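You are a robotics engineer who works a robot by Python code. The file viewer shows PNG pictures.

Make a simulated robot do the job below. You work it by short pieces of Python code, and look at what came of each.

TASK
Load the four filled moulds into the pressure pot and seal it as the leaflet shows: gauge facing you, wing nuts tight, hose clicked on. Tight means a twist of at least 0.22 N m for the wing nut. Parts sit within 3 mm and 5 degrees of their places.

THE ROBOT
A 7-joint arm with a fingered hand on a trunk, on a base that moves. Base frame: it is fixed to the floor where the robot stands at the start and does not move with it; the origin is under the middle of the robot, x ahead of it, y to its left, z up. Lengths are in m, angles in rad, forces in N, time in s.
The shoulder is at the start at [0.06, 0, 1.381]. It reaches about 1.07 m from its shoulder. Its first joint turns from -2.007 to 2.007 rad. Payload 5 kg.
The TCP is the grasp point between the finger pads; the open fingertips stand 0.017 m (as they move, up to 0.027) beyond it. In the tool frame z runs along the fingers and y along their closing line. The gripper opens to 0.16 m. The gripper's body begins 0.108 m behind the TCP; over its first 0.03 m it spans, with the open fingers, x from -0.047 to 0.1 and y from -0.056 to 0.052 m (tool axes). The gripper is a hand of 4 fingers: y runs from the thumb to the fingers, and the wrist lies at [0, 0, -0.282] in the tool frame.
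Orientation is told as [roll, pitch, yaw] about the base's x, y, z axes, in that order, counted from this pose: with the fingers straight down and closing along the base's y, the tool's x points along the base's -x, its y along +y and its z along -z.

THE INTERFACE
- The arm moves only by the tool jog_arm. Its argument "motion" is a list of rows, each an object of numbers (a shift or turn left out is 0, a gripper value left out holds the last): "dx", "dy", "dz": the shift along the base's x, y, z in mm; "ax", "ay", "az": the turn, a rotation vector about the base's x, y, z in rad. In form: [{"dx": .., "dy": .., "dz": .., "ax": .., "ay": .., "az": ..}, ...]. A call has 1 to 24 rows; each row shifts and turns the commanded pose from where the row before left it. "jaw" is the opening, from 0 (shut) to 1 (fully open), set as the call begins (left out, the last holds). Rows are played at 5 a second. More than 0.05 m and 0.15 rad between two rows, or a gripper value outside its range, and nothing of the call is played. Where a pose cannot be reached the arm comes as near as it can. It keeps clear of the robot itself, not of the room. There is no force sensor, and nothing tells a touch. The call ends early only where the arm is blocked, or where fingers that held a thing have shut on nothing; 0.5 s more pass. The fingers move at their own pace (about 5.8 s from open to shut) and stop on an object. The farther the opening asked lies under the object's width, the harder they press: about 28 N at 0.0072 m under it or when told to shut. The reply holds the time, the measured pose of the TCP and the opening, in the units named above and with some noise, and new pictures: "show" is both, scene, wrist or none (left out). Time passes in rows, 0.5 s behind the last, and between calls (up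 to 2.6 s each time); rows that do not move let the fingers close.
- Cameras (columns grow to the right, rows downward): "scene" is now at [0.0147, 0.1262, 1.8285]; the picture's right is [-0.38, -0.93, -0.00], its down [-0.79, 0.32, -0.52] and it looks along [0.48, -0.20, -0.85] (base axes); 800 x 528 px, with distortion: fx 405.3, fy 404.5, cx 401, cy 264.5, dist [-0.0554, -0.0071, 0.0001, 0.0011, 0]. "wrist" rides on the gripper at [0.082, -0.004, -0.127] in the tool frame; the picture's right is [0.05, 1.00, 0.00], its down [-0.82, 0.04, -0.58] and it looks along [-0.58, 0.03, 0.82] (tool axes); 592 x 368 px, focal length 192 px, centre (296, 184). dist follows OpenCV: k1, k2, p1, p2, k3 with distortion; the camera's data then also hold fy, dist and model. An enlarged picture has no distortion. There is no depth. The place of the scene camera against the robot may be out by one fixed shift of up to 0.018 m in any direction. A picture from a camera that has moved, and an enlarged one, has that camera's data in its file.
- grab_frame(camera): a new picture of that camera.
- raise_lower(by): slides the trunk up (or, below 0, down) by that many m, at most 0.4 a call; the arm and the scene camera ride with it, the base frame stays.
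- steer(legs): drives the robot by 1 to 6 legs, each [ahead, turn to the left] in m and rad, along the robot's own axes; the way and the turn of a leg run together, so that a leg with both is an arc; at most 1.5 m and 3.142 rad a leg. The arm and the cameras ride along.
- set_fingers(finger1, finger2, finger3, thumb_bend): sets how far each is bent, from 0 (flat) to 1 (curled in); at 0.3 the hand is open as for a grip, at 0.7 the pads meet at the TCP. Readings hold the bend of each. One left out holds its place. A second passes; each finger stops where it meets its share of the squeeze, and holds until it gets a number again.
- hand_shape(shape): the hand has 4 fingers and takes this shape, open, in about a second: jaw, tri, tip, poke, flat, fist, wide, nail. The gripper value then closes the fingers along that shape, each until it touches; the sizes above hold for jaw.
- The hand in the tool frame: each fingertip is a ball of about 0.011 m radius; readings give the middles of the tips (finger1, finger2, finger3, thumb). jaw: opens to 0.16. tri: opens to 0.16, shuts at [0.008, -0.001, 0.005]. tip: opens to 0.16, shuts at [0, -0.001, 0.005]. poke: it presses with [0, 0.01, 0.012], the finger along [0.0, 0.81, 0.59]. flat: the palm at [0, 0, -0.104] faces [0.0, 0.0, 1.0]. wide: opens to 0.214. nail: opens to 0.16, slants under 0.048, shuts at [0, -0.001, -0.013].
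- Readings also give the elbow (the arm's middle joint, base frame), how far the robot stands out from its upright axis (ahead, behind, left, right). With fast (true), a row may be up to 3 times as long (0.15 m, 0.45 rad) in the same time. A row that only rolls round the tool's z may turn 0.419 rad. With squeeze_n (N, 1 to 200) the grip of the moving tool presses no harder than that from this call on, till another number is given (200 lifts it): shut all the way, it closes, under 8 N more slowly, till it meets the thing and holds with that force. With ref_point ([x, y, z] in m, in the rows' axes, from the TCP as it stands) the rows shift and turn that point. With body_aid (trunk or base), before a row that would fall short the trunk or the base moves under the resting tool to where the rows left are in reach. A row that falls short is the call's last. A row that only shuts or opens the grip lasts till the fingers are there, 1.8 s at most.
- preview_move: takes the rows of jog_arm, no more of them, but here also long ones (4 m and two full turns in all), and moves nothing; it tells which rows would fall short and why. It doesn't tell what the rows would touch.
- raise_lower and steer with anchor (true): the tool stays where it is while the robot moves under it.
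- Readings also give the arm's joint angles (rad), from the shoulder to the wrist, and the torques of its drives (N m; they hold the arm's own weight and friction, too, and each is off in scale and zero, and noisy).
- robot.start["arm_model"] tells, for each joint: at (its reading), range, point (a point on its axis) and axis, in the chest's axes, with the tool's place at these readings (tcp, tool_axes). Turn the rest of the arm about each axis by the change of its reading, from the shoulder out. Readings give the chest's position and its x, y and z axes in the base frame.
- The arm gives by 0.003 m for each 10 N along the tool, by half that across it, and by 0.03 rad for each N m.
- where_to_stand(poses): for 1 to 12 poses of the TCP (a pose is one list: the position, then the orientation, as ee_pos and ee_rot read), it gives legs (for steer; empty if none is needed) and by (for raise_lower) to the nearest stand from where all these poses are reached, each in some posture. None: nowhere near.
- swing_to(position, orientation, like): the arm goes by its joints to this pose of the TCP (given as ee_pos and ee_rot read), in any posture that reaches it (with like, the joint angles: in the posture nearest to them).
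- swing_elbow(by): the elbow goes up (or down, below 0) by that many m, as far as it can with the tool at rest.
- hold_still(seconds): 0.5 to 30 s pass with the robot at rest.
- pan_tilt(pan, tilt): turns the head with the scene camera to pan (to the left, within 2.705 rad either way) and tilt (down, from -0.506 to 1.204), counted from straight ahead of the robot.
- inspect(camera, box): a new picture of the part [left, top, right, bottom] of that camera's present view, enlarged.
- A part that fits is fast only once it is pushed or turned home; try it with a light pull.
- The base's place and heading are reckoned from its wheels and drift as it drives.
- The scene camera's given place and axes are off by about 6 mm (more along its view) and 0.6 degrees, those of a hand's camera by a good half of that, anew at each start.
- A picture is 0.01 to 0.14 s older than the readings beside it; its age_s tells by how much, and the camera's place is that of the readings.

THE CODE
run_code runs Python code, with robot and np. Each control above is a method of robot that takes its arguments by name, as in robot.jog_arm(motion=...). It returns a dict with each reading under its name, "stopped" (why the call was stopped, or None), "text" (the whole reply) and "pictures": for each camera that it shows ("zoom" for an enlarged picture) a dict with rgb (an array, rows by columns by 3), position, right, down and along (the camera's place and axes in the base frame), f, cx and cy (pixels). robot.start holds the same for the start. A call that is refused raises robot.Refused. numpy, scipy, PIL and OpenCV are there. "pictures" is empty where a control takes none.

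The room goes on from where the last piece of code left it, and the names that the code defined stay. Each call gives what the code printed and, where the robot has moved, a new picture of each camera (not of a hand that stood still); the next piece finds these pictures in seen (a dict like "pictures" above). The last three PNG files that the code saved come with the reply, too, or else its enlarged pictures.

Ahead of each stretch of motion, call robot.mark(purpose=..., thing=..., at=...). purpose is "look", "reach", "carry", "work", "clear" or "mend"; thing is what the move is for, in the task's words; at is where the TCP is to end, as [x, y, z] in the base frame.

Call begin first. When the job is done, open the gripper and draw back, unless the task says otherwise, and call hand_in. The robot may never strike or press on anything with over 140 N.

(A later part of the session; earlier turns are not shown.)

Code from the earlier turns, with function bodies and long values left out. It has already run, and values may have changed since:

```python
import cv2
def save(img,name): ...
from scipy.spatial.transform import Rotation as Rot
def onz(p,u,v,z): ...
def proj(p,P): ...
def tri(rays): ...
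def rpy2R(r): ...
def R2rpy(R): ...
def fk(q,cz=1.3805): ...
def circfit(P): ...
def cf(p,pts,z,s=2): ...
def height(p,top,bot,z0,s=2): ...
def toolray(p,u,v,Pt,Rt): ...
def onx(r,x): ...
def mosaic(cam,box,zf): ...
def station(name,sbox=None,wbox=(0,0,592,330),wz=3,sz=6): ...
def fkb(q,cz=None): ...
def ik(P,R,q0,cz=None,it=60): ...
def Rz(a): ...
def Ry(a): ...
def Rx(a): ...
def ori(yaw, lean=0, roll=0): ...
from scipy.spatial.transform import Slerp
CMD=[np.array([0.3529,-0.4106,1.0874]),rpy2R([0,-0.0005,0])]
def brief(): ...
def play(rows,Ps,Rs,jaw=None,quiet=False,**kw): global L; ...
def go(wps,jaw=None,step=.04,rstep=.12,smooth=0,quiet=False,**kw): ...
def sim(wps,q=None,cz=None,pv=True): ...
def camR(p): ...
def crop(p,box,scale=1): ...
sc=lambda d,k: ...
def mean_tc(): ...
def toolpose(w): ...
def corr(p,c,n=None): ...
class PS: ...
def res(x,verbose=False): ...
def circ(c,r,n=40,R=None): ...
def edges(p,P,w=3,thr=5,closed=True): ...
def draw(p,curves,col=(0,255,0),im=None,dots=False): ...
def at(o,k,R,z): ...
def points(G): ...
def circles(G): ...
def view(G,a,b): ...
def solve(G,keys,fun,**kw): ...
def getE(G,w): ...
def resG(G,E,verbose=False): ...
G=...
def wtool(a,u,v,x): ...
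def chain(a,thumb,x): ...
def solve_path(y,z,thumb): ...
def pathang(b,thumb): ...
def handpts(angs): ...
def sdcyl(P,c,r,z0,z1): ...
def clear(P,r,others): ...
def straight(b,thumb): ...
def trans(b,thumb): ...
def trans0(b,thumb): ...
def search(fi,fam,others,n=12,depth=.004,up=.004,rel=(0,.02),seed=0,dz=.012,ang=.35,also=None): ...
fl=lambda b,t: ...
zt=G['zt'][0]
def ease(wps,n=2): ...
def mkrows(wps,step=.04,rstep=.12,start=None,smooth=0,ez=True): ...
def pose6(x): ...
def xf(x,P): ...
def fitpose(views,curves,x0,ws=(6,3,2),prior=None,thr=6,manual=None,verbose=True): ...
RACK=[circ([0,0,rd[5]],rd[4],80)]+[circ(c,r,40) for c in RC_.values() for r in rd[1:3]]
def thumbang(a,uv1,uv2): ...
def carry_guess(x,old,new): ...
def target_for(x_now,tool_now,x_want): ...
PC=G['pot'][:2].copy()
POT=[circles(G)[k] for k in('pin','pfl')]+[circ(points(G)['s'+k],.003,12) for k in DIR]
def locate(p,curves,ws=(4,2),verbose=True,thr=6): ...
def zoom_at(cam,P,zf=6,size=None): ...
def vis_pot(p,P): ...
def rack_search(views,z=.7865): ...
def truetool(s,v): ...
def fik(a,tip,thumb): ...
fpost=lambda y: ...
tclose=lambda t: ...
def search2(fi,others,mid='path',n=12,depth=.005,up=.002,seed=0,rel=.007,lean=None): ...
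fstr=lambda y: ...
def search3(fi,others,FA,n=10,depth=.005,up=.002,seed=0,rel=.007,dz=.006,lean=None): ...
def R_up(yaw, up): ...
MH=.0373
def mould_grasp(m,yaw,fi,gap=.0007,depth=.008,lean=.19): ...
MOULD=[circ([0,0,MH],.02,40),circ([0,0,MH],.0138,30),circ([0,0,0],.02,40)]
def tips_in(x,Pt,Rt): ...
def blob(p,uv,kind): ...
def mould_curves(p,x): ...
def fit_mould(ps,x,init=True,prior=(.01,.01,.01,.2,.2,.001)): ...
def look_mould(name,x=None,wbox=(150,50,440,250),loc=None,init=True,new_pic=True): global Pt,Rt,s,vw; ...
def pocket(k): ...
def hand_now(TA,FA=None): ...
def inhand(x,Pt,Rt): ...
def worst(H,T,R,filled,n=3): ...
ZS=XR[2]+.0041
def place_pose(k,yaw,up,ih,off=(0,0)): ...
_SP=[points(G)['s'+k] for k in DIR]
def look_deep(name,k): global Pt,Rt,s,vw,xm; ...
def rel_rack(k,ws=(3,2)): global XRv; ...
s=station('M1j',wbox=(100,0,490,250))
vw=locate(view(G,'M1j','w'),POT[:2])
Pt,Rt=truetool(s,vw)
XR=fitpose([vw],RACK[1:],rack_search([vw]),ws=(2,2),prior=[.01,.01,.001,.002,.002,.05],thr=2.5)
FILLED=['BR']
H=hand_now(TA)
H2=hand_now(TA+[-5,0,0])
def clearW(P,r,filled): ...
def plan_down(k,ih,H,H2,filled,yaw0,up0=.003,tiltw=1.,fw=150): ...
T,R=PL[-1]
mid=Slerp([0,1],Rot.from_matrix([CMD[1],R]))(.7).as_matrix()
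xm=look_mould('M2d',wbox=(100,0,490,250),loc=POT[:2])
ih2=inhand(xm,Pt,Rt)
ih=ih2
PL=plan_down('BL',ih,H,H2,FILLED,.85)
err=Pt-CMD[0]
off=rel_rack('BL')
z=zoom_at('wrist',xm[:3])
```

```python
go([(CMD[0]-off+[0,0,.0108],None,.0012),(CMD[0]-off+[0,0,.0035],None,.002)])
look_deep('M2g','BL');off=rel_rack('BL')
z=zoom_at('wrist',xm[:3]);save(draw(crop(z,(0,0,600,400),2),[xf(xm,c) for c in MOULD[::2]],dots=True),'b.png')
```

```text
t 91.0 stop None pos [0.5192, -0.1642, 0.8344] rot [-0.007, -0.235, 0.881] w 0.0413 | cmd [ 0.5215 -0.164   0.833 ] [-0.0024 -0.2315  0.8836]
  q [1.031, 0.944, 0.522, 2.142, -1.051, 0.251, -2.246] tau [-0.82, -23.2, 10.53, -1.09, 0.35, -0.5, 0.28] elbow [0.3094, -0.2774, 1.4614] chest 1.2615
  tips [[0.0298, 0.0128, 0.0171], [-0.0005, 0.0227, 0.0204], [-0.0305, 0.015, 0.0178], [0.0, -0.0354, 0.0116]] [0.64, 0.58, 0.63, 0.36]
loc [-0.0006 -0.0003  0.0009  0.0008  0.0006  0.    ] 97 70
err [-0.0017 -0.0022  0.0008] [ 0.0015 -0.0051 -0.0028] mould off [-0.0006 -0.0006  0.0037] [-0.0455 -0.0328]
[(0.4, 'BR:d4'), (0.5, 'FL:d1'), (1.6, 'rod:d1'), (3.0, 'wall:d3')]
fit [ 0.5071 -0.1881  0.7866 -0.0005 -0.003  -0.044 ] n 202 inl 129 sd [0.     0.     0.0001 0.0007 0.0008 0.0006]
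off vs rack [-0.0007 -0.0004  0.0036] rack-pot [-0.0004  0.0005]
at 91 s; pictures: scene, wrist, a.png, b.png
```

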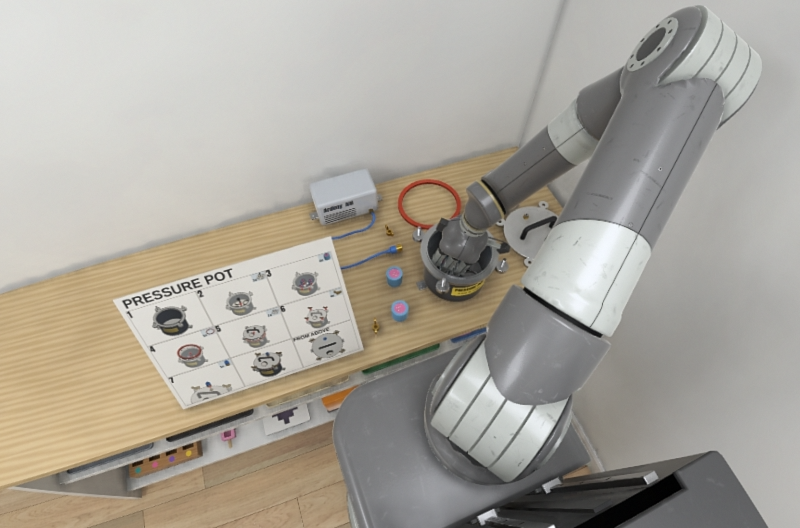

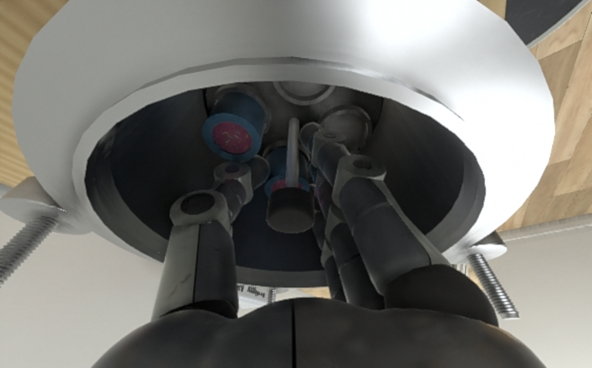

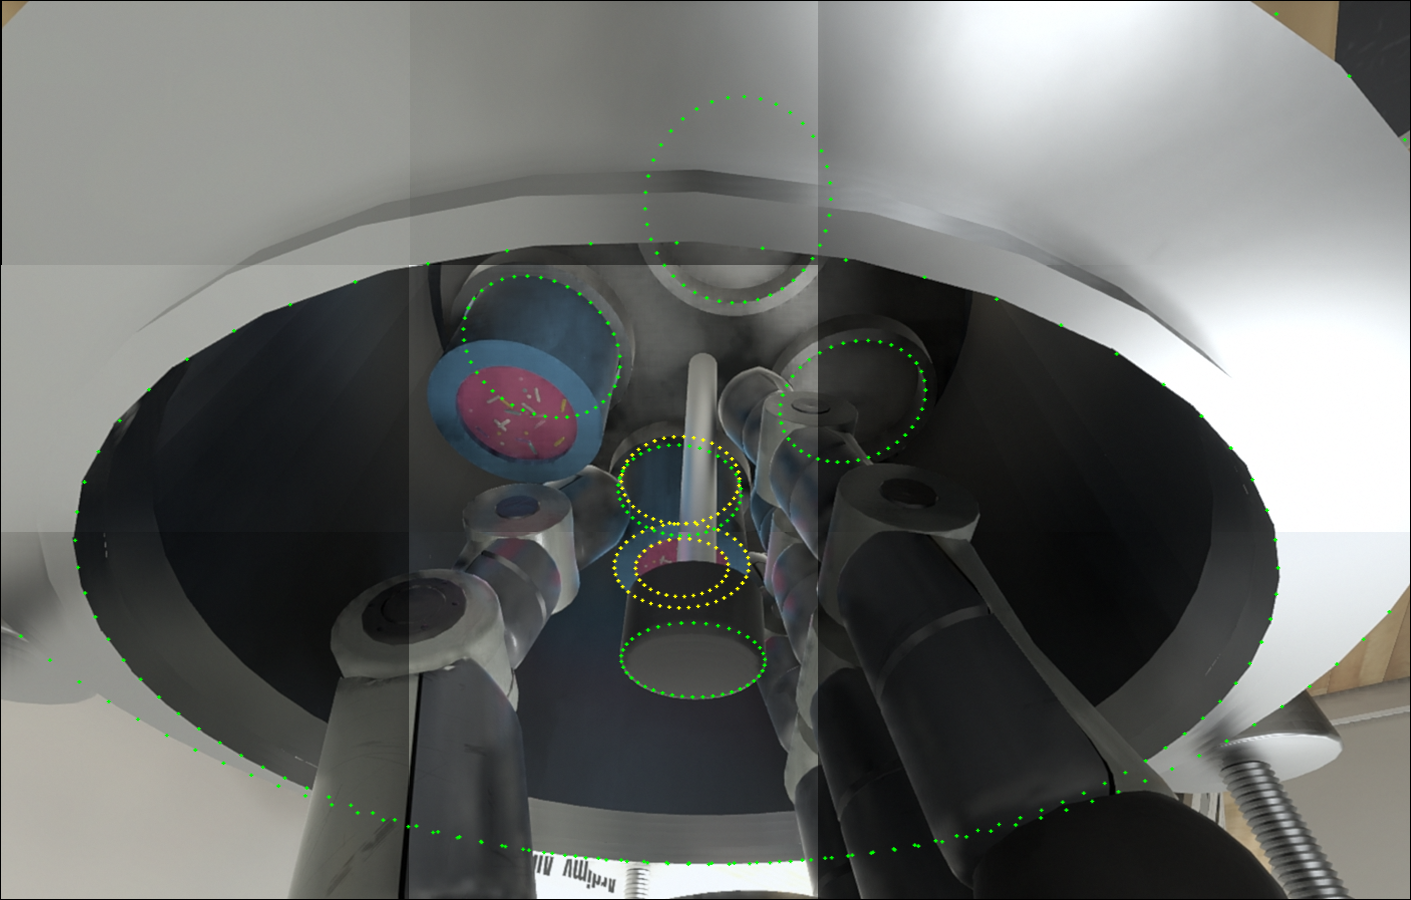

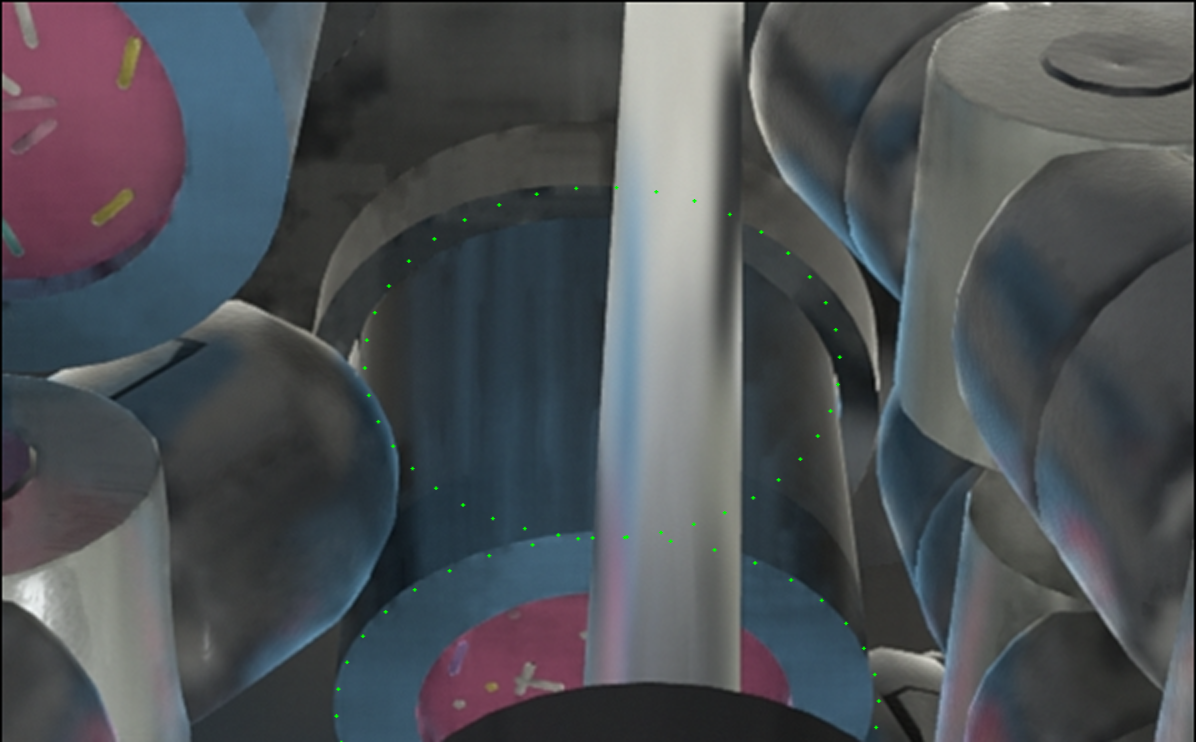

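```python
robot.mark(purpose='clear',thing='mould',at=PL[-1][0].tolist())
L=robot.set_fingers(thumb_bend=.48);print(L['fingertips'])
L=robot.hold_still(seconds=1.5);brief()
z=zoom_at('wrist',xm[:3],3);save(cv2.resize(z['rgb'],None,fx=2,fy=2),'b.png')
```

```text
[[0.0298, 0.0128, 0.0171], [-0.0005, 0.0227, 0.0204], [-0.0308, 0.0138, 0.0166], [0.0002, -0.0378, 0.0104]]
t 93.4 stop None pos [0.5194, -0.1643, 0.8344] rot [-0.005, -0.236, 0.882] w 0.0434 | cmd [ 0.5215 -0.164   0.833 ] [-0.0024 -0.2315  0.8836]
  q [1.033, 0.946, 0.524, 2.142, -1.051, 0.253, -2.246] tau [0.05, -22.52, 11.63, -1.24, 0.43, -0.55, 0.26] elbow [0.3094, -0.2774, 1.4614] chest 1.2615
  tips [[0.0298, 0.0128, 0.0171], [-0.0005, 0.0227, 0.0204], [-0.0308, 0.0138, 0.0166], [0.0002, -0.0378, 0.0104]] [0.64, 0.58, 0.64, 0.36]
at 93 s; pictures: scene, wrist, b.png
```

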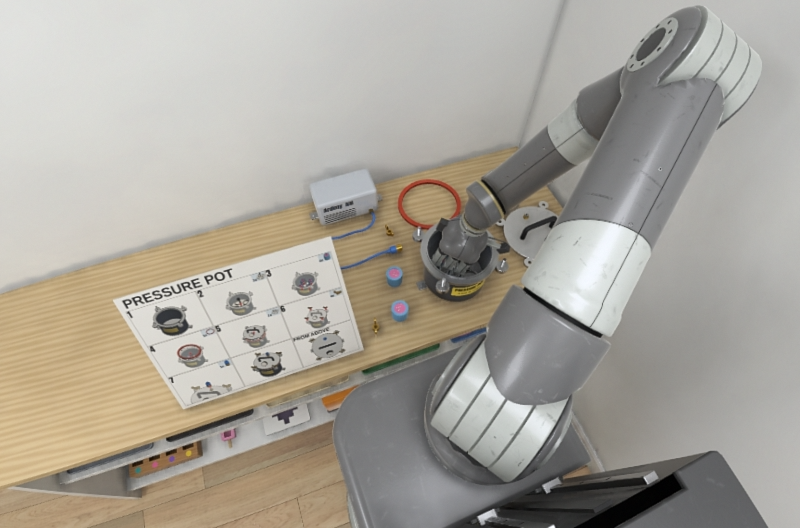

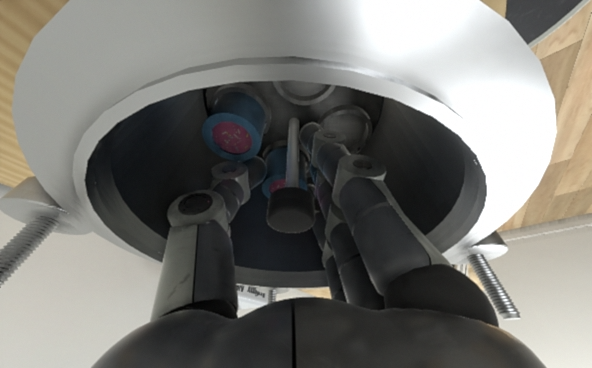

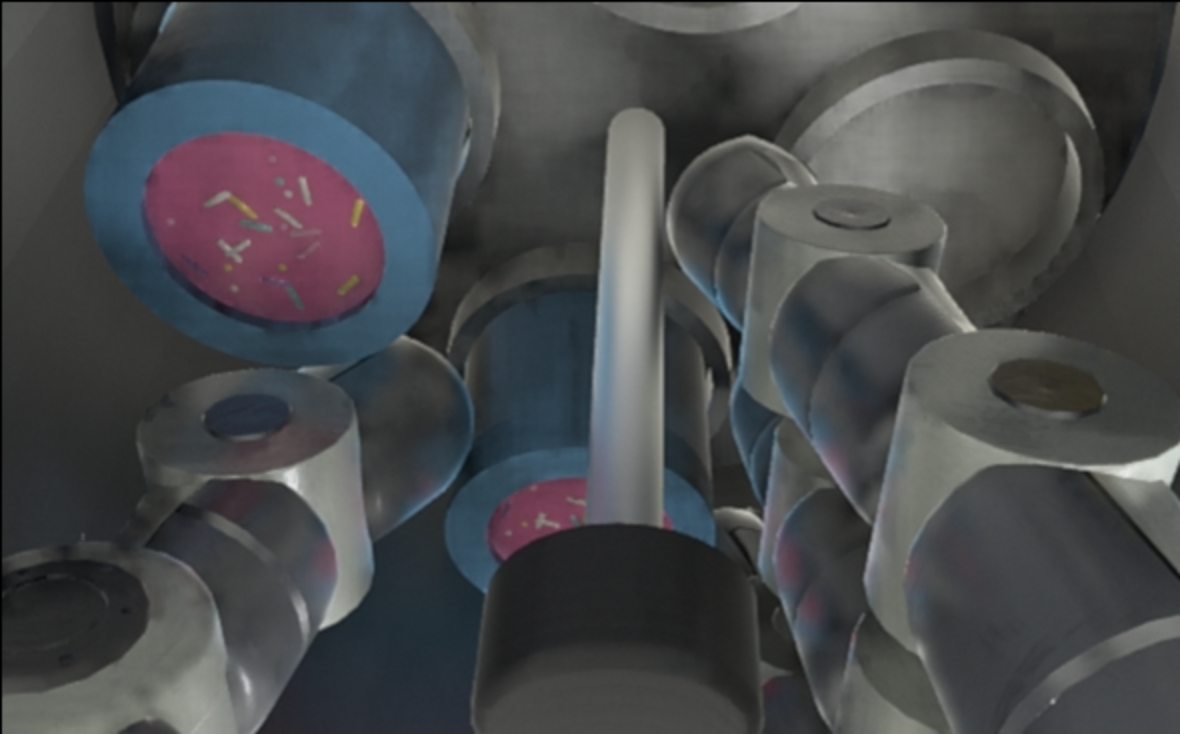

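```python
L=robot.set_fingers(thumb_bend=.46);brief()
z=zoom_at('wrist',xm[:3],3);save(cv2.resize(z['rgb'],None,fx=2,fy=2),'b.png')
```

```text
t 94.4 stop None pos [0.5196, -0.1644, 0.8344] rot [-0.005, -0.236, 0.882] w 0.046 | cmd [ 0.5215 -0.164   0.833 ] [-0.0024 -0.2315  0.8836]
  q [1.031, 0.946, 0.524, 2.142, -1.051, 0.253, -2.246] tau [-0.27, -22.83, 10.76, -0.08, 0.48, -0.47, 0.25] elbow [0.3094, -0.2774, 1.4614] chest 1.2615
  tips [[0.0298, 0.0128, 0.0171], [-0.0005, 0.0227, 0.0204], [-0.0303, 0.0128, 0.0171], [0.0007, -0.0407, 0.0103]] [0.64, 0.58, 0.64, 0.36]
at 95 s; pictures: scene, wrist, b.png
```

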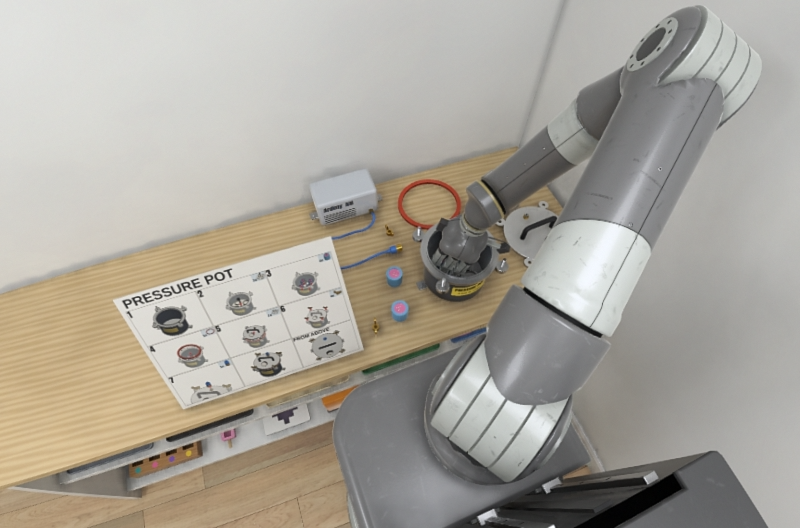

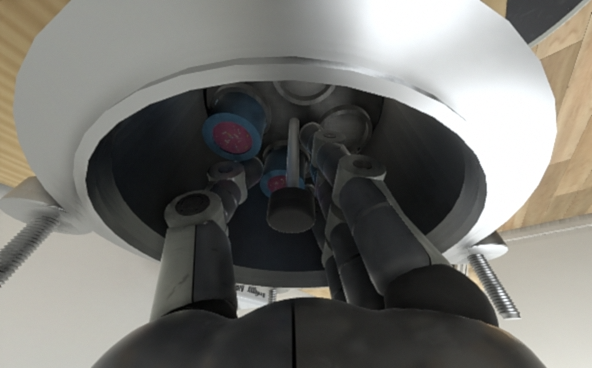

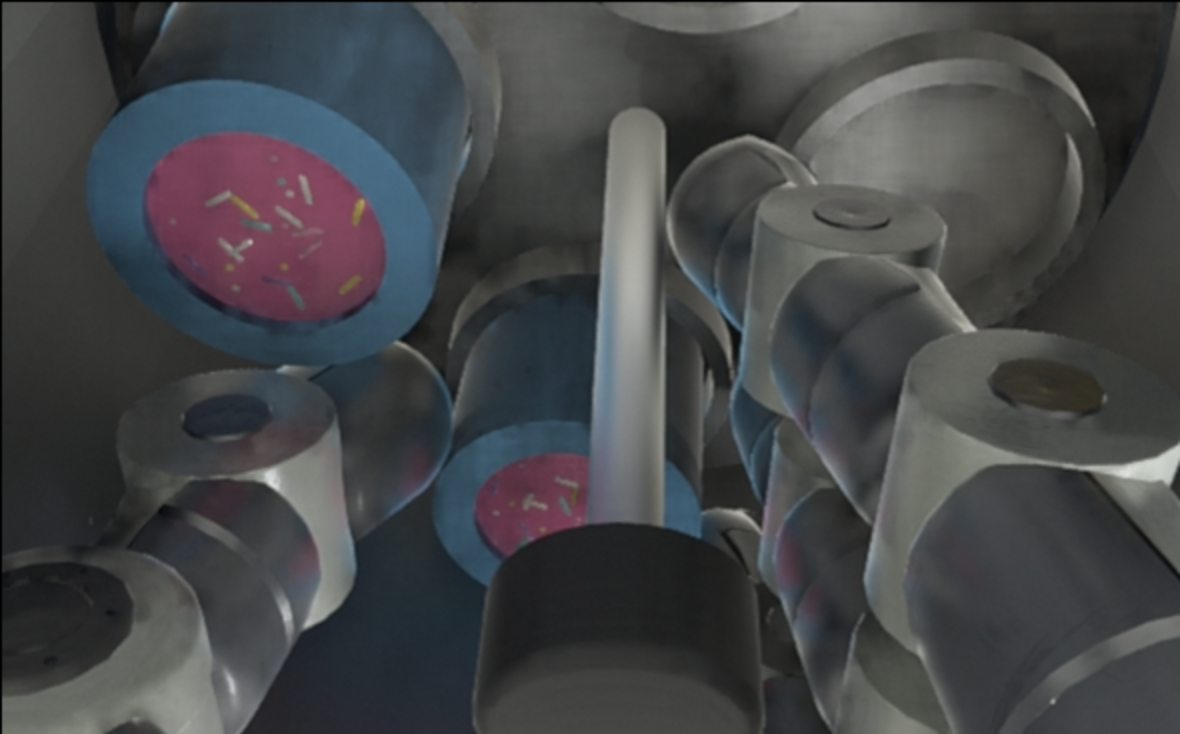

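```python
err=Pt-CMD[0]
go([(CMD[0]+[0,.0007,.0005],None),(CMD[0]+[-.0005,.001,.002],None,.001),(CMD[0]+[-.001,.001,.012],None,.004)])
z=zoom_at('wrist',xm[:3],3);save(draw(crop(z,(0,0,600,400),2),[xf([*pocket(k),ZS,0,0,0],MOULD[0]) for k in('BL','BR')],dots=True),'b.png')
```

```text
t 96.0 stop None pos [0.5191, -0.1635, 0.8463] rot [-0.005, -0.234, 0.882] w 0.0465 | cmd [ 0.5205 -0.163   0.845 ] [-0.0024 -0.2315  0.8836]
  q [1.052, 0.922, 0.55, 2.159, -1.042, 0.272, -2.258] tau [0.48, -21.71, 11.35, -1.42, 0.55, -0.38, 0.14] elbow [0.2997, -0.2746, 1.4685] chest 1.2615
  tips [[0.0298, 0.0128, 0.0171], [-0.0005, 0.0227, 0.0204], [-0.03, 0.0114, 0.016], [0.0007, -0.0407, 0.0103]] [0.64, 0.58, 0.65, 0.36]
at 96 s; pictures: scene, wrist, b.png
```

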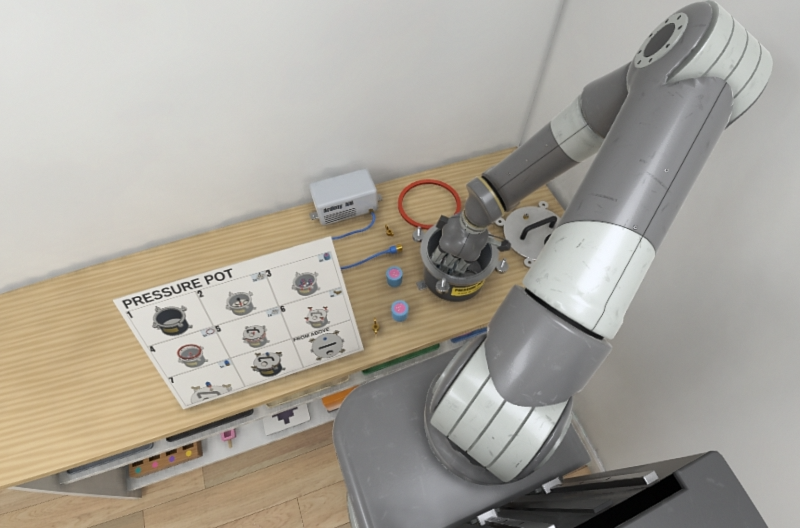

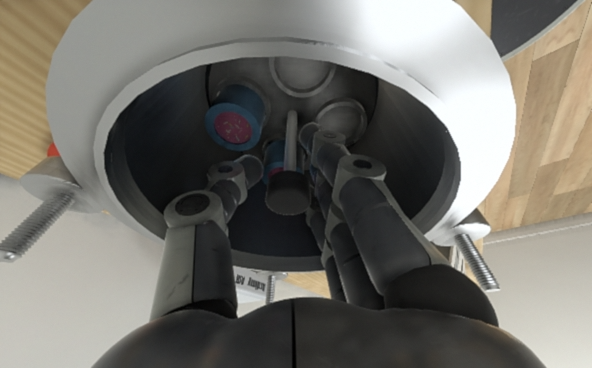

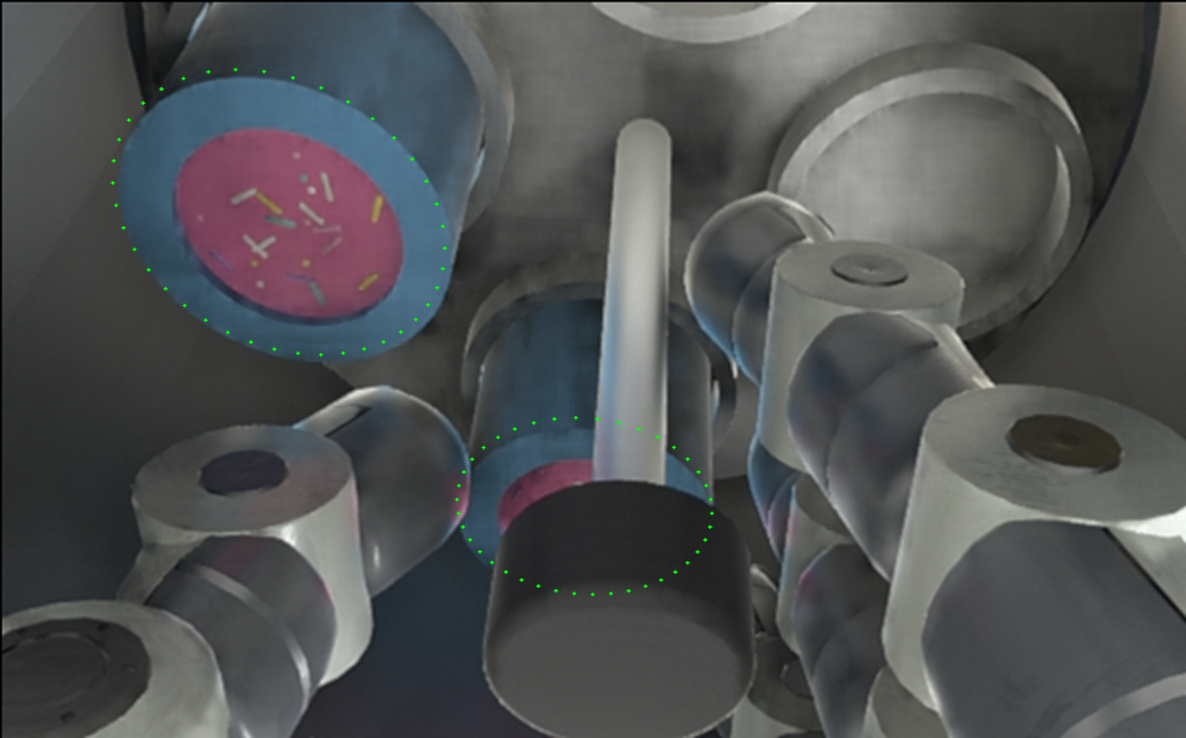

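```python
go([(p[0]-err,p[1]) for p in PL[2:]],step=.012)
def check_pot(name):
    global s,vw,Pt,Rt,XR
    s=station(name,wbox=(100,0,490,250));vw=locate(view(G,name,'w'),POT[:2]);Pt,Rt=truetool(s,vw)
    XR=fitpose([vw],RACK[1:]+[circ([0,0,.1015],.0127)],XR,ws=(3,2),prior=[.01,.01,.0003,.001,.001,.05],thr=2.5);print('rack',XR[:2]-PC)
    for k in FILLED:
        x=fitpose([vw],MOULD[:2],[*pocket(k),ZS,0,0,0],ws=(4,2),prior=[.01]*3+[.001]*3,thr=3,verbose=False);print(k,x[:3]-[*pocket(k),ZS])
    save(draw(vw,[xf(XR,c) for c in RACK[1::2]]+[xf([*pocket(k),ZS,0,0,0],MOULD[0]) for k in FILLED],dots=True),'a.png')
FILLED=['BR','BL'];check_pot('M2h')
```

```text
t 99.4 stop None pos [0.513, -0.1633, 0.9559] rot [0.046, -0.276, 0.75] w 0.0465 | cmd [ 0.5136 -0.1619  0.9542] [ 0.0477 -0.2698  0.7537]
  q [1.37, 0.771, 0.901, 2.234, -0.853, 0.536, -2.436] tau [-0.08, -17.81, 13.71, -2.95, 0.73, -0.32, 0.23] elbow [0.2091, -0.2757, 1.5206] chest 1.2615
  tips [[0.0298, 0.0128, 0.0171], [-0.0005, 0.0227, 0.0204], [-0.03, 0.0114, 0.016], [0.0007, -0.0407, 0.0103]] [0.64, 0.58, 0.65, 0.36]
loc [ 0.0002 -0.0011  0.0008 -0.0005  0.0002 -0.0002] 134 123
fit [ 0.5071 -0.1883  0.7866 -0.0014  0.0005 -0.0474] n 269 inl 221 sd [0.     0.     0.0001 0.0008 0.0008 0.0005]
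rack [-0.0004  0.0003]
BR [-0.0006 -0.0003  0.0015]
BL [-0.0005 -0.0011  0.0029]
at 99 s; pictures: scene, wrist, a.png
```

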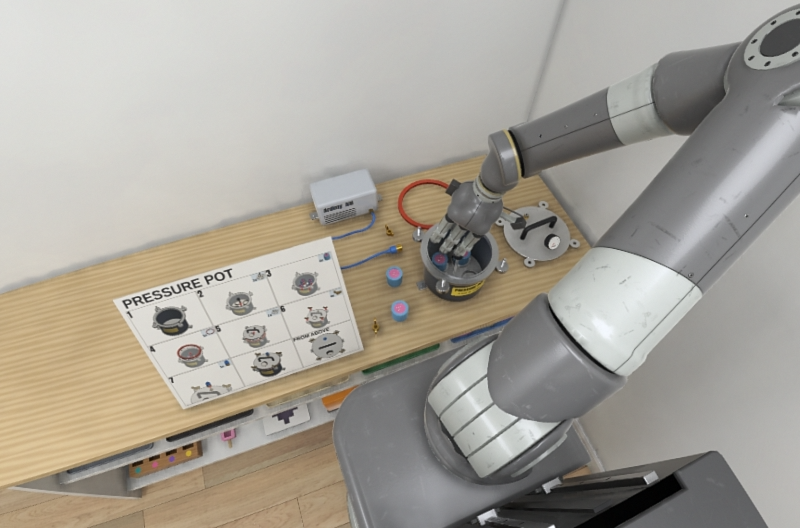

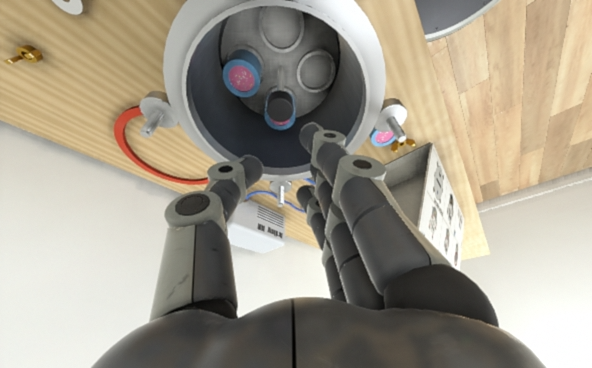

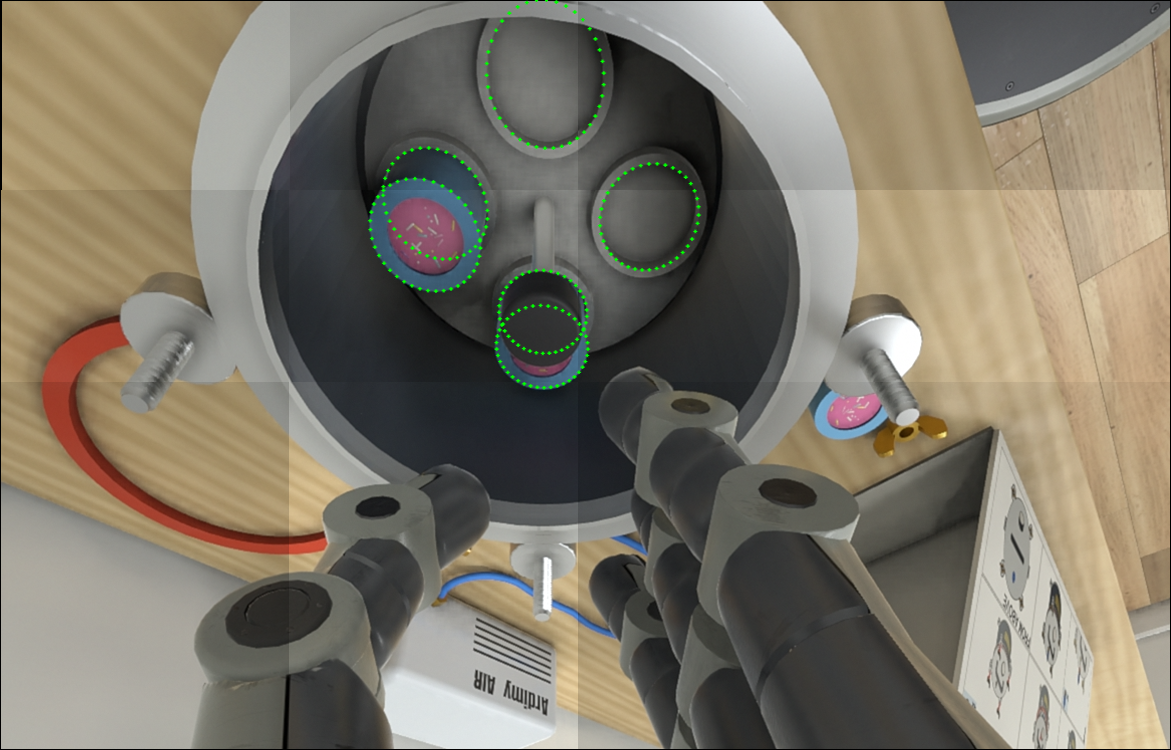

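```python
vA,vB,vC=view(G,'A','s'),view(G,'B','w'),view(G,'C','w')
LF=onz(vB,1518,98,zt+.002);LT=np.array([.5515,.0902,1.043]);LB=onz(vB,1286,428,zt);print(LF,LB,onz(vC,1183,10,zt),onz(vC,1760,330,zt))
ly=np.array([np.sin(.026),np.cos(.026),0])
def sd_leaf(P):
    e=LT-LF;n=np.linalg.norm(e);e=e/n;Q=P-LF;a=np.clip(Q@e,0,n);b=np.clip(Q@ly,0,.42);d1=np.linalg.norm(Q-a[:,None]*e-b[:,None]*ly,axis=1)-.002
    lo=np.array([LF[0],.09,zt]);hi=np.array([LB[0]+.01,.52,zt+.005]);d2=np.linalg.norm(np.maximum(np.maximum(lo-P,P-hi),0),axis=1)
    return np.minimum(d1,d2)
BODY=np.array([[x,y,z,.01] for x in(-.04,0,.04) for y in(-.047,0,.047) for z in(-.114,-.155)]+[[0,0,-.19,.045],[0,0,-.235,.055],[0,0,-.282,.08],[-.05,0,-.17,.022],[.085,-.004,-.125,.018],[.06,-.004,-.125,.015],[.09,-.004,-.14,.018]])
ON={k:G[k].copy() for k in('m3','m4','n1','n2','n3','n4')}
def env(P,r,skip=()):
    D={'leaf':sd_leaf(P),'pot':np.minimum(sdcyl(P,PC,.08,0,zt+.123),sdcyl(P,PC,.092,zt+.108,zt+.12)),'lug':np.min([np.minimum(sdcyl(P,c,.004,zt+.1,zt+.146),sdcyl(P,c,.015,zt+.1,zt+.118)) for c in _SP],0),'table':P[:,2]-zt,'wallR':P[:,1]+.585,'wallB':.865+.03*(P[:,1]+.586)-P[:,0]}
    D['comp']=np.linalg.norm(np.maximum(np.maximum([.78,-.09,0]-P,P-[.88,.095,.875]),0),axis=1)
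    for k,c in ON.items():
        if k not in skip: D[k]=sdcyl(P,c,.02,0,zt+MH) if k[0]=='m' else sdcyl(P,c,.023,0,zt+.021)
    if 'hose' not in skip: D['hose']=sdcyl(P,(.627,-.075),.02,0,zt+.02)
    return sorted((round(float((v-r).min())*1000),k) for k,v in D.items() if k not in skip)
def sweep_pts(FA=None):
    FA=FA or [fstr(t[1]) for t in L['fingertips'][:3]];Ps=[];rs=[]
    for t in(0,.7,1.4,2): P,r,_=handpts(FA+[tclose(t)]);Ps.append(P);rs.append(r)
    return np.vstack(Ps+[BODY[:,:3]]),np.concatenate(rs+[BODY[:,3]])
SP_,SR_=sweep_pts()
for m,lean in(('m4',.16),('m3',.16),('m3',.05),('m4',.05)):
    print(m,lean)
    for yaw in np.arange(-2.2,2.3,.3):
        T,R,u=mould_grasp(G[m],yaw,0,lean=lean);e=env(SP_@R.T+T,SR_,(m,'table'))
        if e[0][0]>0: print('  ',round(yaw,1),e[:4])
```

```text
[0.4004 0.0991 0.7823] [0.5927 0.0902 0.7803] [0.592  0.0894 0.7803] [0.6068 0.5091 0.7803]
m4 0.16
   -1.6 [(7, 'pot'), (10, 'lug'), (21, 'm3'), (34, 'n3')]
   -1.3 [(8, 'lug'), (19, 'm3'), (19, 'pot'), (24, 'n3')]
   -1.0 [(8, 'm3'), (15, 'lug'), (15, 'n3'), (19, 'pot')]
   2.0 [(15, 'n3'), (30, 'lug'), (31, 'leaf'), (43, 'm3')]
m3 0.16
   0.5 [(8, 'lug'), (12, 'hose'), (20, 'leaf'), (35, 'm4')]
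   0.8 [(7, 'hose'), (7, 'leaf'), (29, 'lug'), (30, 'm4')]
   1.1 [(2, 'leaf'), (8, 'hose'), (30, 'm4'), (31, 'n2')]
   1.4 [(6, 'leaf'), (16, 'hose'), (23, 'm4'), (39, 'n2')]
   1.7 [(17, 'leaf'), (19, 'm4'), (33, 'lug'), (34, 'hose')]
   2.0 [(12, 'm4'), (22, 'pot'), (25, 'lug'), (33, 'leaf')]
m3 0.05
   -1.6 [(4, 'lug'), (8, 'm4'), (14, 'hose'), (26, 'pot')]
   -1.3 [(9, 'hose'), (10, 'pot'), (13, 'lug'), (30, 'm4')]
   0.5 [(1, 'lug'), (14, 'hose'), (29, 'leaf'), (29, 'pot')]
   0.8 [(9, 'hose'), (22, 'lug'), (27, 'leaf'), (30, 'm4')]
   1.1 [(12, 'hose'), (29, 'leaf'), (30, 'm4'), (35, 'n2')]
   1.4 [(18, 'hose'), (24, 'm4'), (32, 'leaf'), (35, 'pot')]
   1.7 [(20, 'm4'), (25, 'lug'), (28, 'pot'), (35, 'hose')]
   2.0 [(13, 'lug'), (14, 'pot'), (15, 'm4'), (49, 'hose')]
m4 0.05
   -2.2 [(4, 'pot'), (15, 'lug'), (28, 'n3'), (29, 'm3')]
   -1.9 [(6, 'pot'), (25, 'lug'), (28, 'm3'), (33, 'leaf')]
   -1.6 [(17, 'pot'), (21, 'm3'), (25, 'lug'), (30, 'leaf')]
   -1.3 [(18, 'lug'), (21, 'm3'), (24, 'n3'), (31, 'leaf')]
   -1.0 [(11, 'm3'), (15, 'n3'), (23, 'lug'), (32, 'pot')]
   -0.7 [(5, 'lug'), (8, 'n3'), (12, 'm3'), (31, 'pot')]
   1.7 [(1, 'n3'), (15, 'lug'), (19, 'm3'), (38, 'leaf')]
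   2.0 [(16, 'n3'), (24, 'lug'), (38, 'pot'), (40, 'leaf')]
at 99 s; pictures: none, as the robot has not moved
```

```python
def best_final(k,filled,FA,TA,fi,yaw0,depth=.006,up=.0035,leans=(0,.05,.1,.15,.2,.25),rolls=(-.06,0,.06)):
    H=hand_now(TA,FA);H2=hand_now(TA+[-4,0,0],FA);f,t=H[0][fi*18+17],H[0][71]
    for lean in leans:
      for roll in rolls:
        ax=np.array([lean*(1 if fi==0 else -1),roll,0]);ax[2]=-np.sqrt(1-ax@ax);mid=(f+t)/2;top=mid+ax*(max((f-mid)@ax,(t-mid)@ax)+depth);ih=(top-ax*MH,ax)
        sc=[(min(worst(h,*place_pose(k,y,up,ih),filled,1)[0][0] for h in(H,H2)),y) for y in yaw0+np.arange(-.6,.61,.04)];c,y=max(sc)
        print(lean,roll,round(y,2),c,'dz %.1f'%((f-t)@ax*1000),worst(H2,*place_pose(k,y,up,ih),filled,4))
best_final('FR',FILLED,[fstr(.0155),fstr(.0227),fstr(.0114)],np.array([-20.,30.6,26.5]),0,.62,leans=(.05,.1,.15,.2))
for yaw,lean in((.55,.13),(.6,.13),(.65,.13),(1.7,.13)):
    T,R,u=mould_grasp(G['m3'],yaw,0,lean=lean);print(yaw,env(SP_@R.T+T,SR_,('m3','table'))[:4],env(SP_@R.T+T+u*.007+[0,0,.03],SR_,('m3','table'))[:3]);sim([(T+[0,0,.17],R),(T,R)],pv=False)
```

```text
0.05 -0.06 0.54 -3.2 dz -8.9 [(-3.2, 'wall:d1'), (-1.7, 'rod:d3'), (1.8, 'wall:d4'), (4.2, 'FL:d2')]
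0.05 0 0.58 -1.2 dz -5.8 [(-1.2, 'wall:d1'), (-0.3, 'wall:d4'), (0.2, 'rod:d3'), (3.1, 'BR:d4')]
0.05 0.06 0.66 -0.9 dz -2.6 [(-0.9, 'wall:d1'), (-0.7, 'wall:d4'), (0.3, 'BR:d4'), (3.9, 'rod:d3')]
0.1 -0.06 0.58 -1.0 dz -7.4 [(-1.0, 'wall:d1'), (-0.2, 'rod:d3'), (2.8, 'BR:d4'), (4.4, 'FL:d2')]
0.1 0 0.62 0.7 dz -4.2 [(0.7, 'wall:d1'), (1.4, 'BR:d4'), (1.9, 'rod:d3'), (2.4, 'wall:d4')]
0.1 0.06 0.66 -0.1 dz -1.1 [(-0.1, 'BR:d4'), (0.5, 'wall:d4'), (1.3, 'wall:d1'), (3.9, 'rod:d3')]
0.15 -0.06 0.62 0.9 dz -5.8 [(0.9, 'wall:d1'), (1.1, 'BR:d4'), (1.5, 'rod:d3'), (2.4, 'FL:d3')]
0.15 0 0.62 1.1 dz -2.7 [(1.1, 'BR:d4'), (1.9, 'rod:d3'), (2.0, 'wall:d1'), (3.5, 'wall:d4')]
0.15 0.06 0.62 -0.0 dz 0.4 [(-0.0, 'wall:d4'), (0.9, 'BR:d4'), (2.0, 'wall:d1'), (2.2, 'rod:d3')]
0.2 -0.06 0.62 0.8 dz -4.3 [(0.8, 'BR:d4'), (1.0, 'FL:d3'), (1.4, 'rod:d3'), (1.8, 'wall:d1')]
0.2 0 0.62 0.7 dz -1.1 [(0.7, 'BR:d4'), (1.9, 'rod:d3'), (1.9, 'wall:d1'), (3.7, 'FL:d3')]
0.2 0.06 0.62 0.2 dz 2.0 [(0.2, 'BR:d4'), (0.9, 'wall:d4'), (2.0, 'wall:d1'), (2.3, 'rod:d3')]
0.55 [(9, 'lug'), (11, 'hose'), (20, 'leaf'), (34, 'm4')] [(0, 'lug'), (27, 'pot'), (34, 'm4')]
[ 0.5543 -0.0162  0.993 ] q [ 0.56  0.61  0.69  2.09 -0.93  0.93 -1.77] err 0.0000 elbow [ 0.341 -0.109  1.562]
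[ 0.5543 -0.0162  0.823 ] q [ 0.36  0.96  0.43  2.   -1.18  0.64 -1.41] err 0.0000 elbow [ 0.442 -0.102  1.454]
0.6 [(10, 'hose'), (13, 'lug'), (18, 'leaf'), (33, 'm4')] [(4, 'lug'), (32, 'leaf'), (32, 'pot')]
[ 0.5532 -0.0159  0.993 ] q [ 0.57  0.6   0.7   2.1  -0.94  0.92 -1.8 ] err 0.0000 elbow [ 0.34  -0.11   1.563]
[ 0.5532 -0.0159  0.823 ] q [ 0.36  0.96  0.43  2.01 -1.2   0.63 -1.43] err 0.0000 elbow [ 0.442 -0.102  1.455]
0.65 [(9, 'hose'), (16, 'leaf'), (16, 'lug'), (32, 'm4')] [(8, 'lug'), (28, 'leaf'), (32, 'm4')]
[ 0.552  -0.0157  0.993 ] q [ 0.57  0.6   0.71  2.11 -0.96  0.92 -1.83] err 0.0000 elbow [ 0.339 -0.11   1.564]
[ 0.552  -0.0157  0.823 ] q [ 0.36  0.96  0.44  2.02 -1.22  0.63 -1.46] err 0.0000 elbow [ 0.441 -0.102  1.455]
1.7 [(20, 'm4'), (23, 'leaf'), (30, 'lug'), (34, 'hose')] [(24, 'm4'), (27, 'pot'), (31, 'leaf')]
[ 0.5303 -0.0249  0.993 ] q [ 0.78  0.58  0.9   2.29 -1.22  0.8  -2.58] err 0.0000 elbow [ 0.307 -0.14   1.573]
[ 0.5303 -0.0249  0.823 ] q [ 0.48  0.95  0.52  2.2  -1.77  0.62 -2.01] err 0.0000 elbow [ 0.426 -0.137  1.458]
at 99 s; pictures: none, as the robot has not moved
```

```python
def pathcheck(wps,P,r,skip=(),**kw):
    _,Ps,Rs=mkrows(wps,**kw);best={}
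    for i,(T_,R_) in enumerate(zip(Ps,Rs)):
        for c,k in env(P@R_.T+T_,r,skip):
            if k not in best or c<best[k][0]: best[k]=(c,k,i)
    l=sorted(best.values());print(len(Ps),l[:6]);return l[0][0]
T,R,u=mould_grasp(G['m3'],1.65,0,gap=.001,depth=.008,lean=.135)
wps=[(CMD[0]+[.003,.008,.035],None),(T+u*.007+[0,-.015,.165],R),(T+u*.007+[0,0,.045],R,.025)]
P0,r0,_=handpts([fstr(t[1]) for t in L['fingertips'][:3]]+[tclose(0)]);OP=np.vstack([P0,BODY[:,:3]]);OR=np.r_[r0,BODY[:,3]]
if pathcheck(wps,OP,OR,('table','m3'),step=.03,smooth=1)>=8:
    robot.mark(purpose='reach',thing='mould',at=T.tolist())
    L=robot.set_fingers(thumb_bend=0)
    go(wps,step=.03,smooth=1,squeeze_n=10)
    xm=look_mould('M3a',[*G['m3'],zt,0,0,0],wbox=(100,0,490,250))
```

```text
19 [(15, 'pot', 0), (25, 'lug', 0), (30, 'leaf', 18), (32, 'm4', 18), (67, 'n3', 18), (81, 'hose', 18)]
t 104.8 stop None pos [0.5227, -0.0296, 0.8699] rot [-0.037, 0.136, 1.646] w 0.1218 | cmd [ 0.525  -0.028   0.8678] [-0.0404  0.1354  1.6473]
  q [0.553, 0.843, 0.611, 2.257, -1.635, 0.663, -2.098] tau [0.03, -21.17, 10.31, -0.55, 0.14, -0.08, 0.22] elbow [0.3974, -0.1449, 1.4938] chest 1.2613
  tips [[0.0298, 0.0128, 0.0171], [-0.0005, 0.0227, 0.0204], [-0.03, 0.0114, 0.016], [0.0001, -0.1195, -0.0122]] [0.64, 0.58, 0.65, 0.3]
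fit [ 0.5482 -0.0377  0.7804  0.0058 -0.0026  0.0001] n 120 inl 113 sd [0.0001 0.0001 0.0002 0.002  0.002  0.001 ]
tips r,ang,z [[0.0419, -145.0, 0.0754], [0.0466, 174.0, 0.0675], [0.0516, 137.0, 0.0681], [0.096, 12.0, 0.1046]]
err [-0.0017 -0.0014  0.0011] top in tool [ 0.0034 -0.0221  0.053 ] axis [ 0.1409 -0.0333 -0.9895]
at 105 s; pictures: scene, wrist, a.png
```

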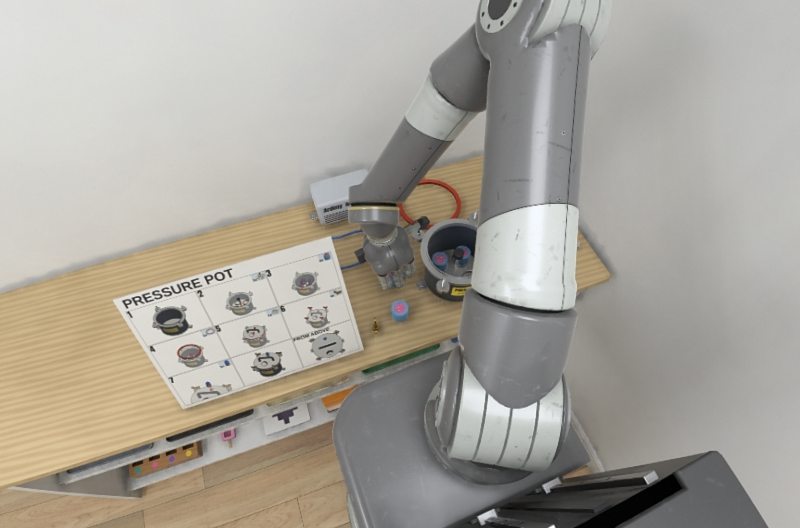

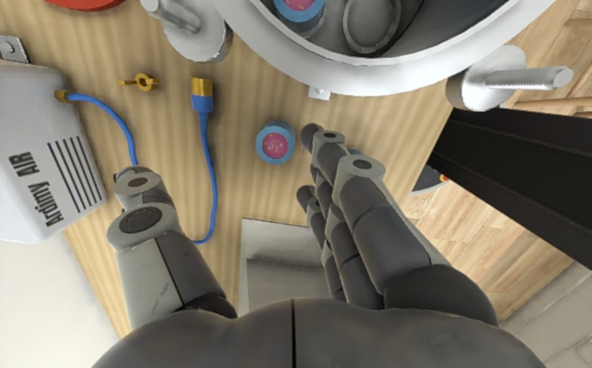

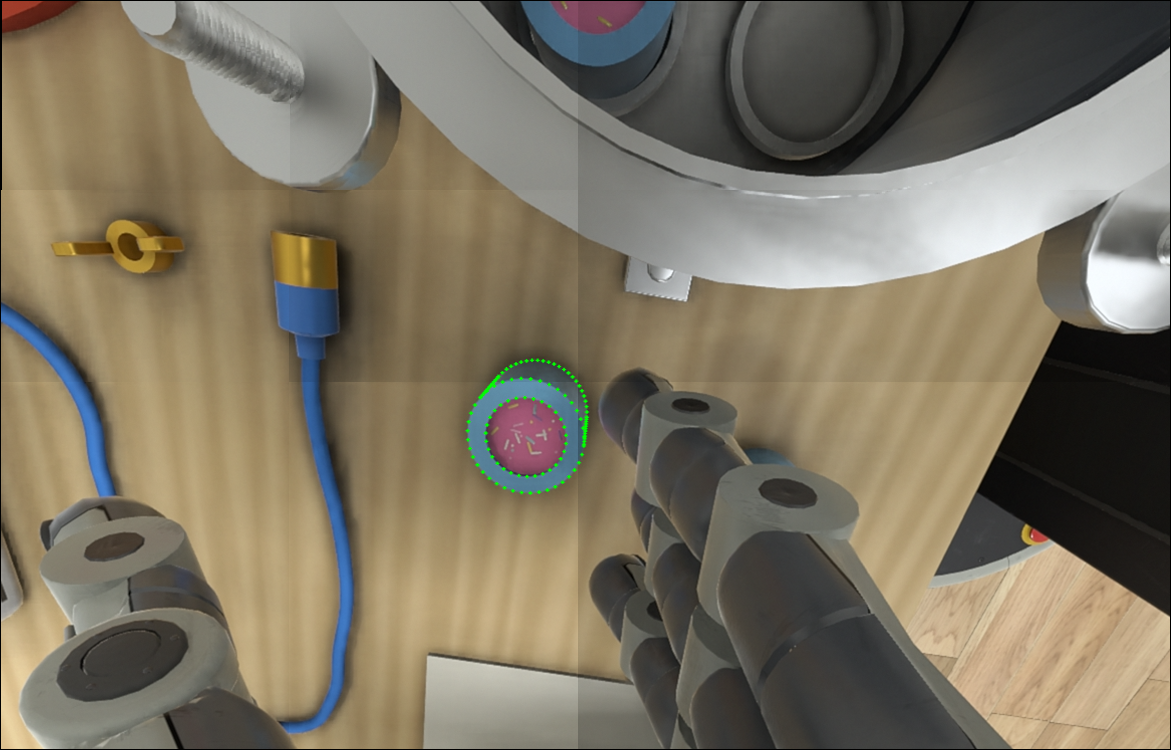

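```python
err=(Pt-CMD[0])*.7
T,R,u=mould_grasp(xm[:2],1.65,0,gap=.0003,depth=.0085,lean=.135);T=T-err
go([(T+u*.006+[0,0,.004],R,.009),(T+u*.0005,R,.003)])
L=robot.set_fingers(thumb_bend=1)
go([(T,None,.001)]+[(T,None)]*9,squeeze_n=4)
xm=look_mould('M3b',xm)
```

```text
t 106.9 stop None pos [0.5288, -0.0227, 0.8214] rot [-0.036, 0.136, 1.646] w 0.1213 | cmd [ 0.5313 -0.0217  0.8215] [-0.0404  0.1354  1.6473]
  q [0.494, 0.967, 0.548, 2.192, -1.775, 0.656, -1.976] tau [0.23, -22.03, 10.64, 0.22, 0.1, 0.0, 0.3] elbow [0.4294, -0.1422, 1.4534] chest 1.2602
  tips [[0.0298, 0.0128, 0.0171], [-0.0005, 0.0227, 0.0204], [-0.03, 0.0114, 0.016], [0.0003, -0.1186, -0.0127]] [0.64, 0.58, 0.65, 0.3]
t 110.6 stop None pos [0.53, -0.0235, 0.8236] rot [-0.039, 0.137, 1.648] w 0.0442 | cmd [ 0.5317 -0.0214  0.8215] [-0.0404  0.1354  1.6473]
  q [0.494, 0.963, 0.55, 2.194, -1.772, 0.656, -1.977] tau [0.09, -21.48, 10.45, 1.11, 0.41, 0.16, 0.27] elbow [0.4248, -0.1432, 1.4537] chest 1.2602
  tips [[0.0299, 0.0143, 0.0184], [-0.0005, 0.0227, 0.0204], [-0.03, 0.0114, 0.016], [-0.0001, -0.0367, 0.0116]] [0.63, 0.58, 0.65, 0.35]
fit [ 0.5456 -0.0396  0.7815  0.0327 -0.0761  0.0002] n 122 inl 97 sd [0.0001 0.0001 0.0001 0.0017 0.0022 0.001 ]
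tips r,ang,z [[0.0297, -142.0, 0.0291], [0.0358, 163.0, 0.0225], [0.0483, 122.0, 0.0216], [0.03, 33.0, 0.0288]]
err [-0.0003 -0.0045  0.0013] top in tool [ 0.0151 -0.01    0.0066] axis [ 0.1622  0.0417 -0.9859]
at 111 s; pictures: scene, wrist, a.png
```

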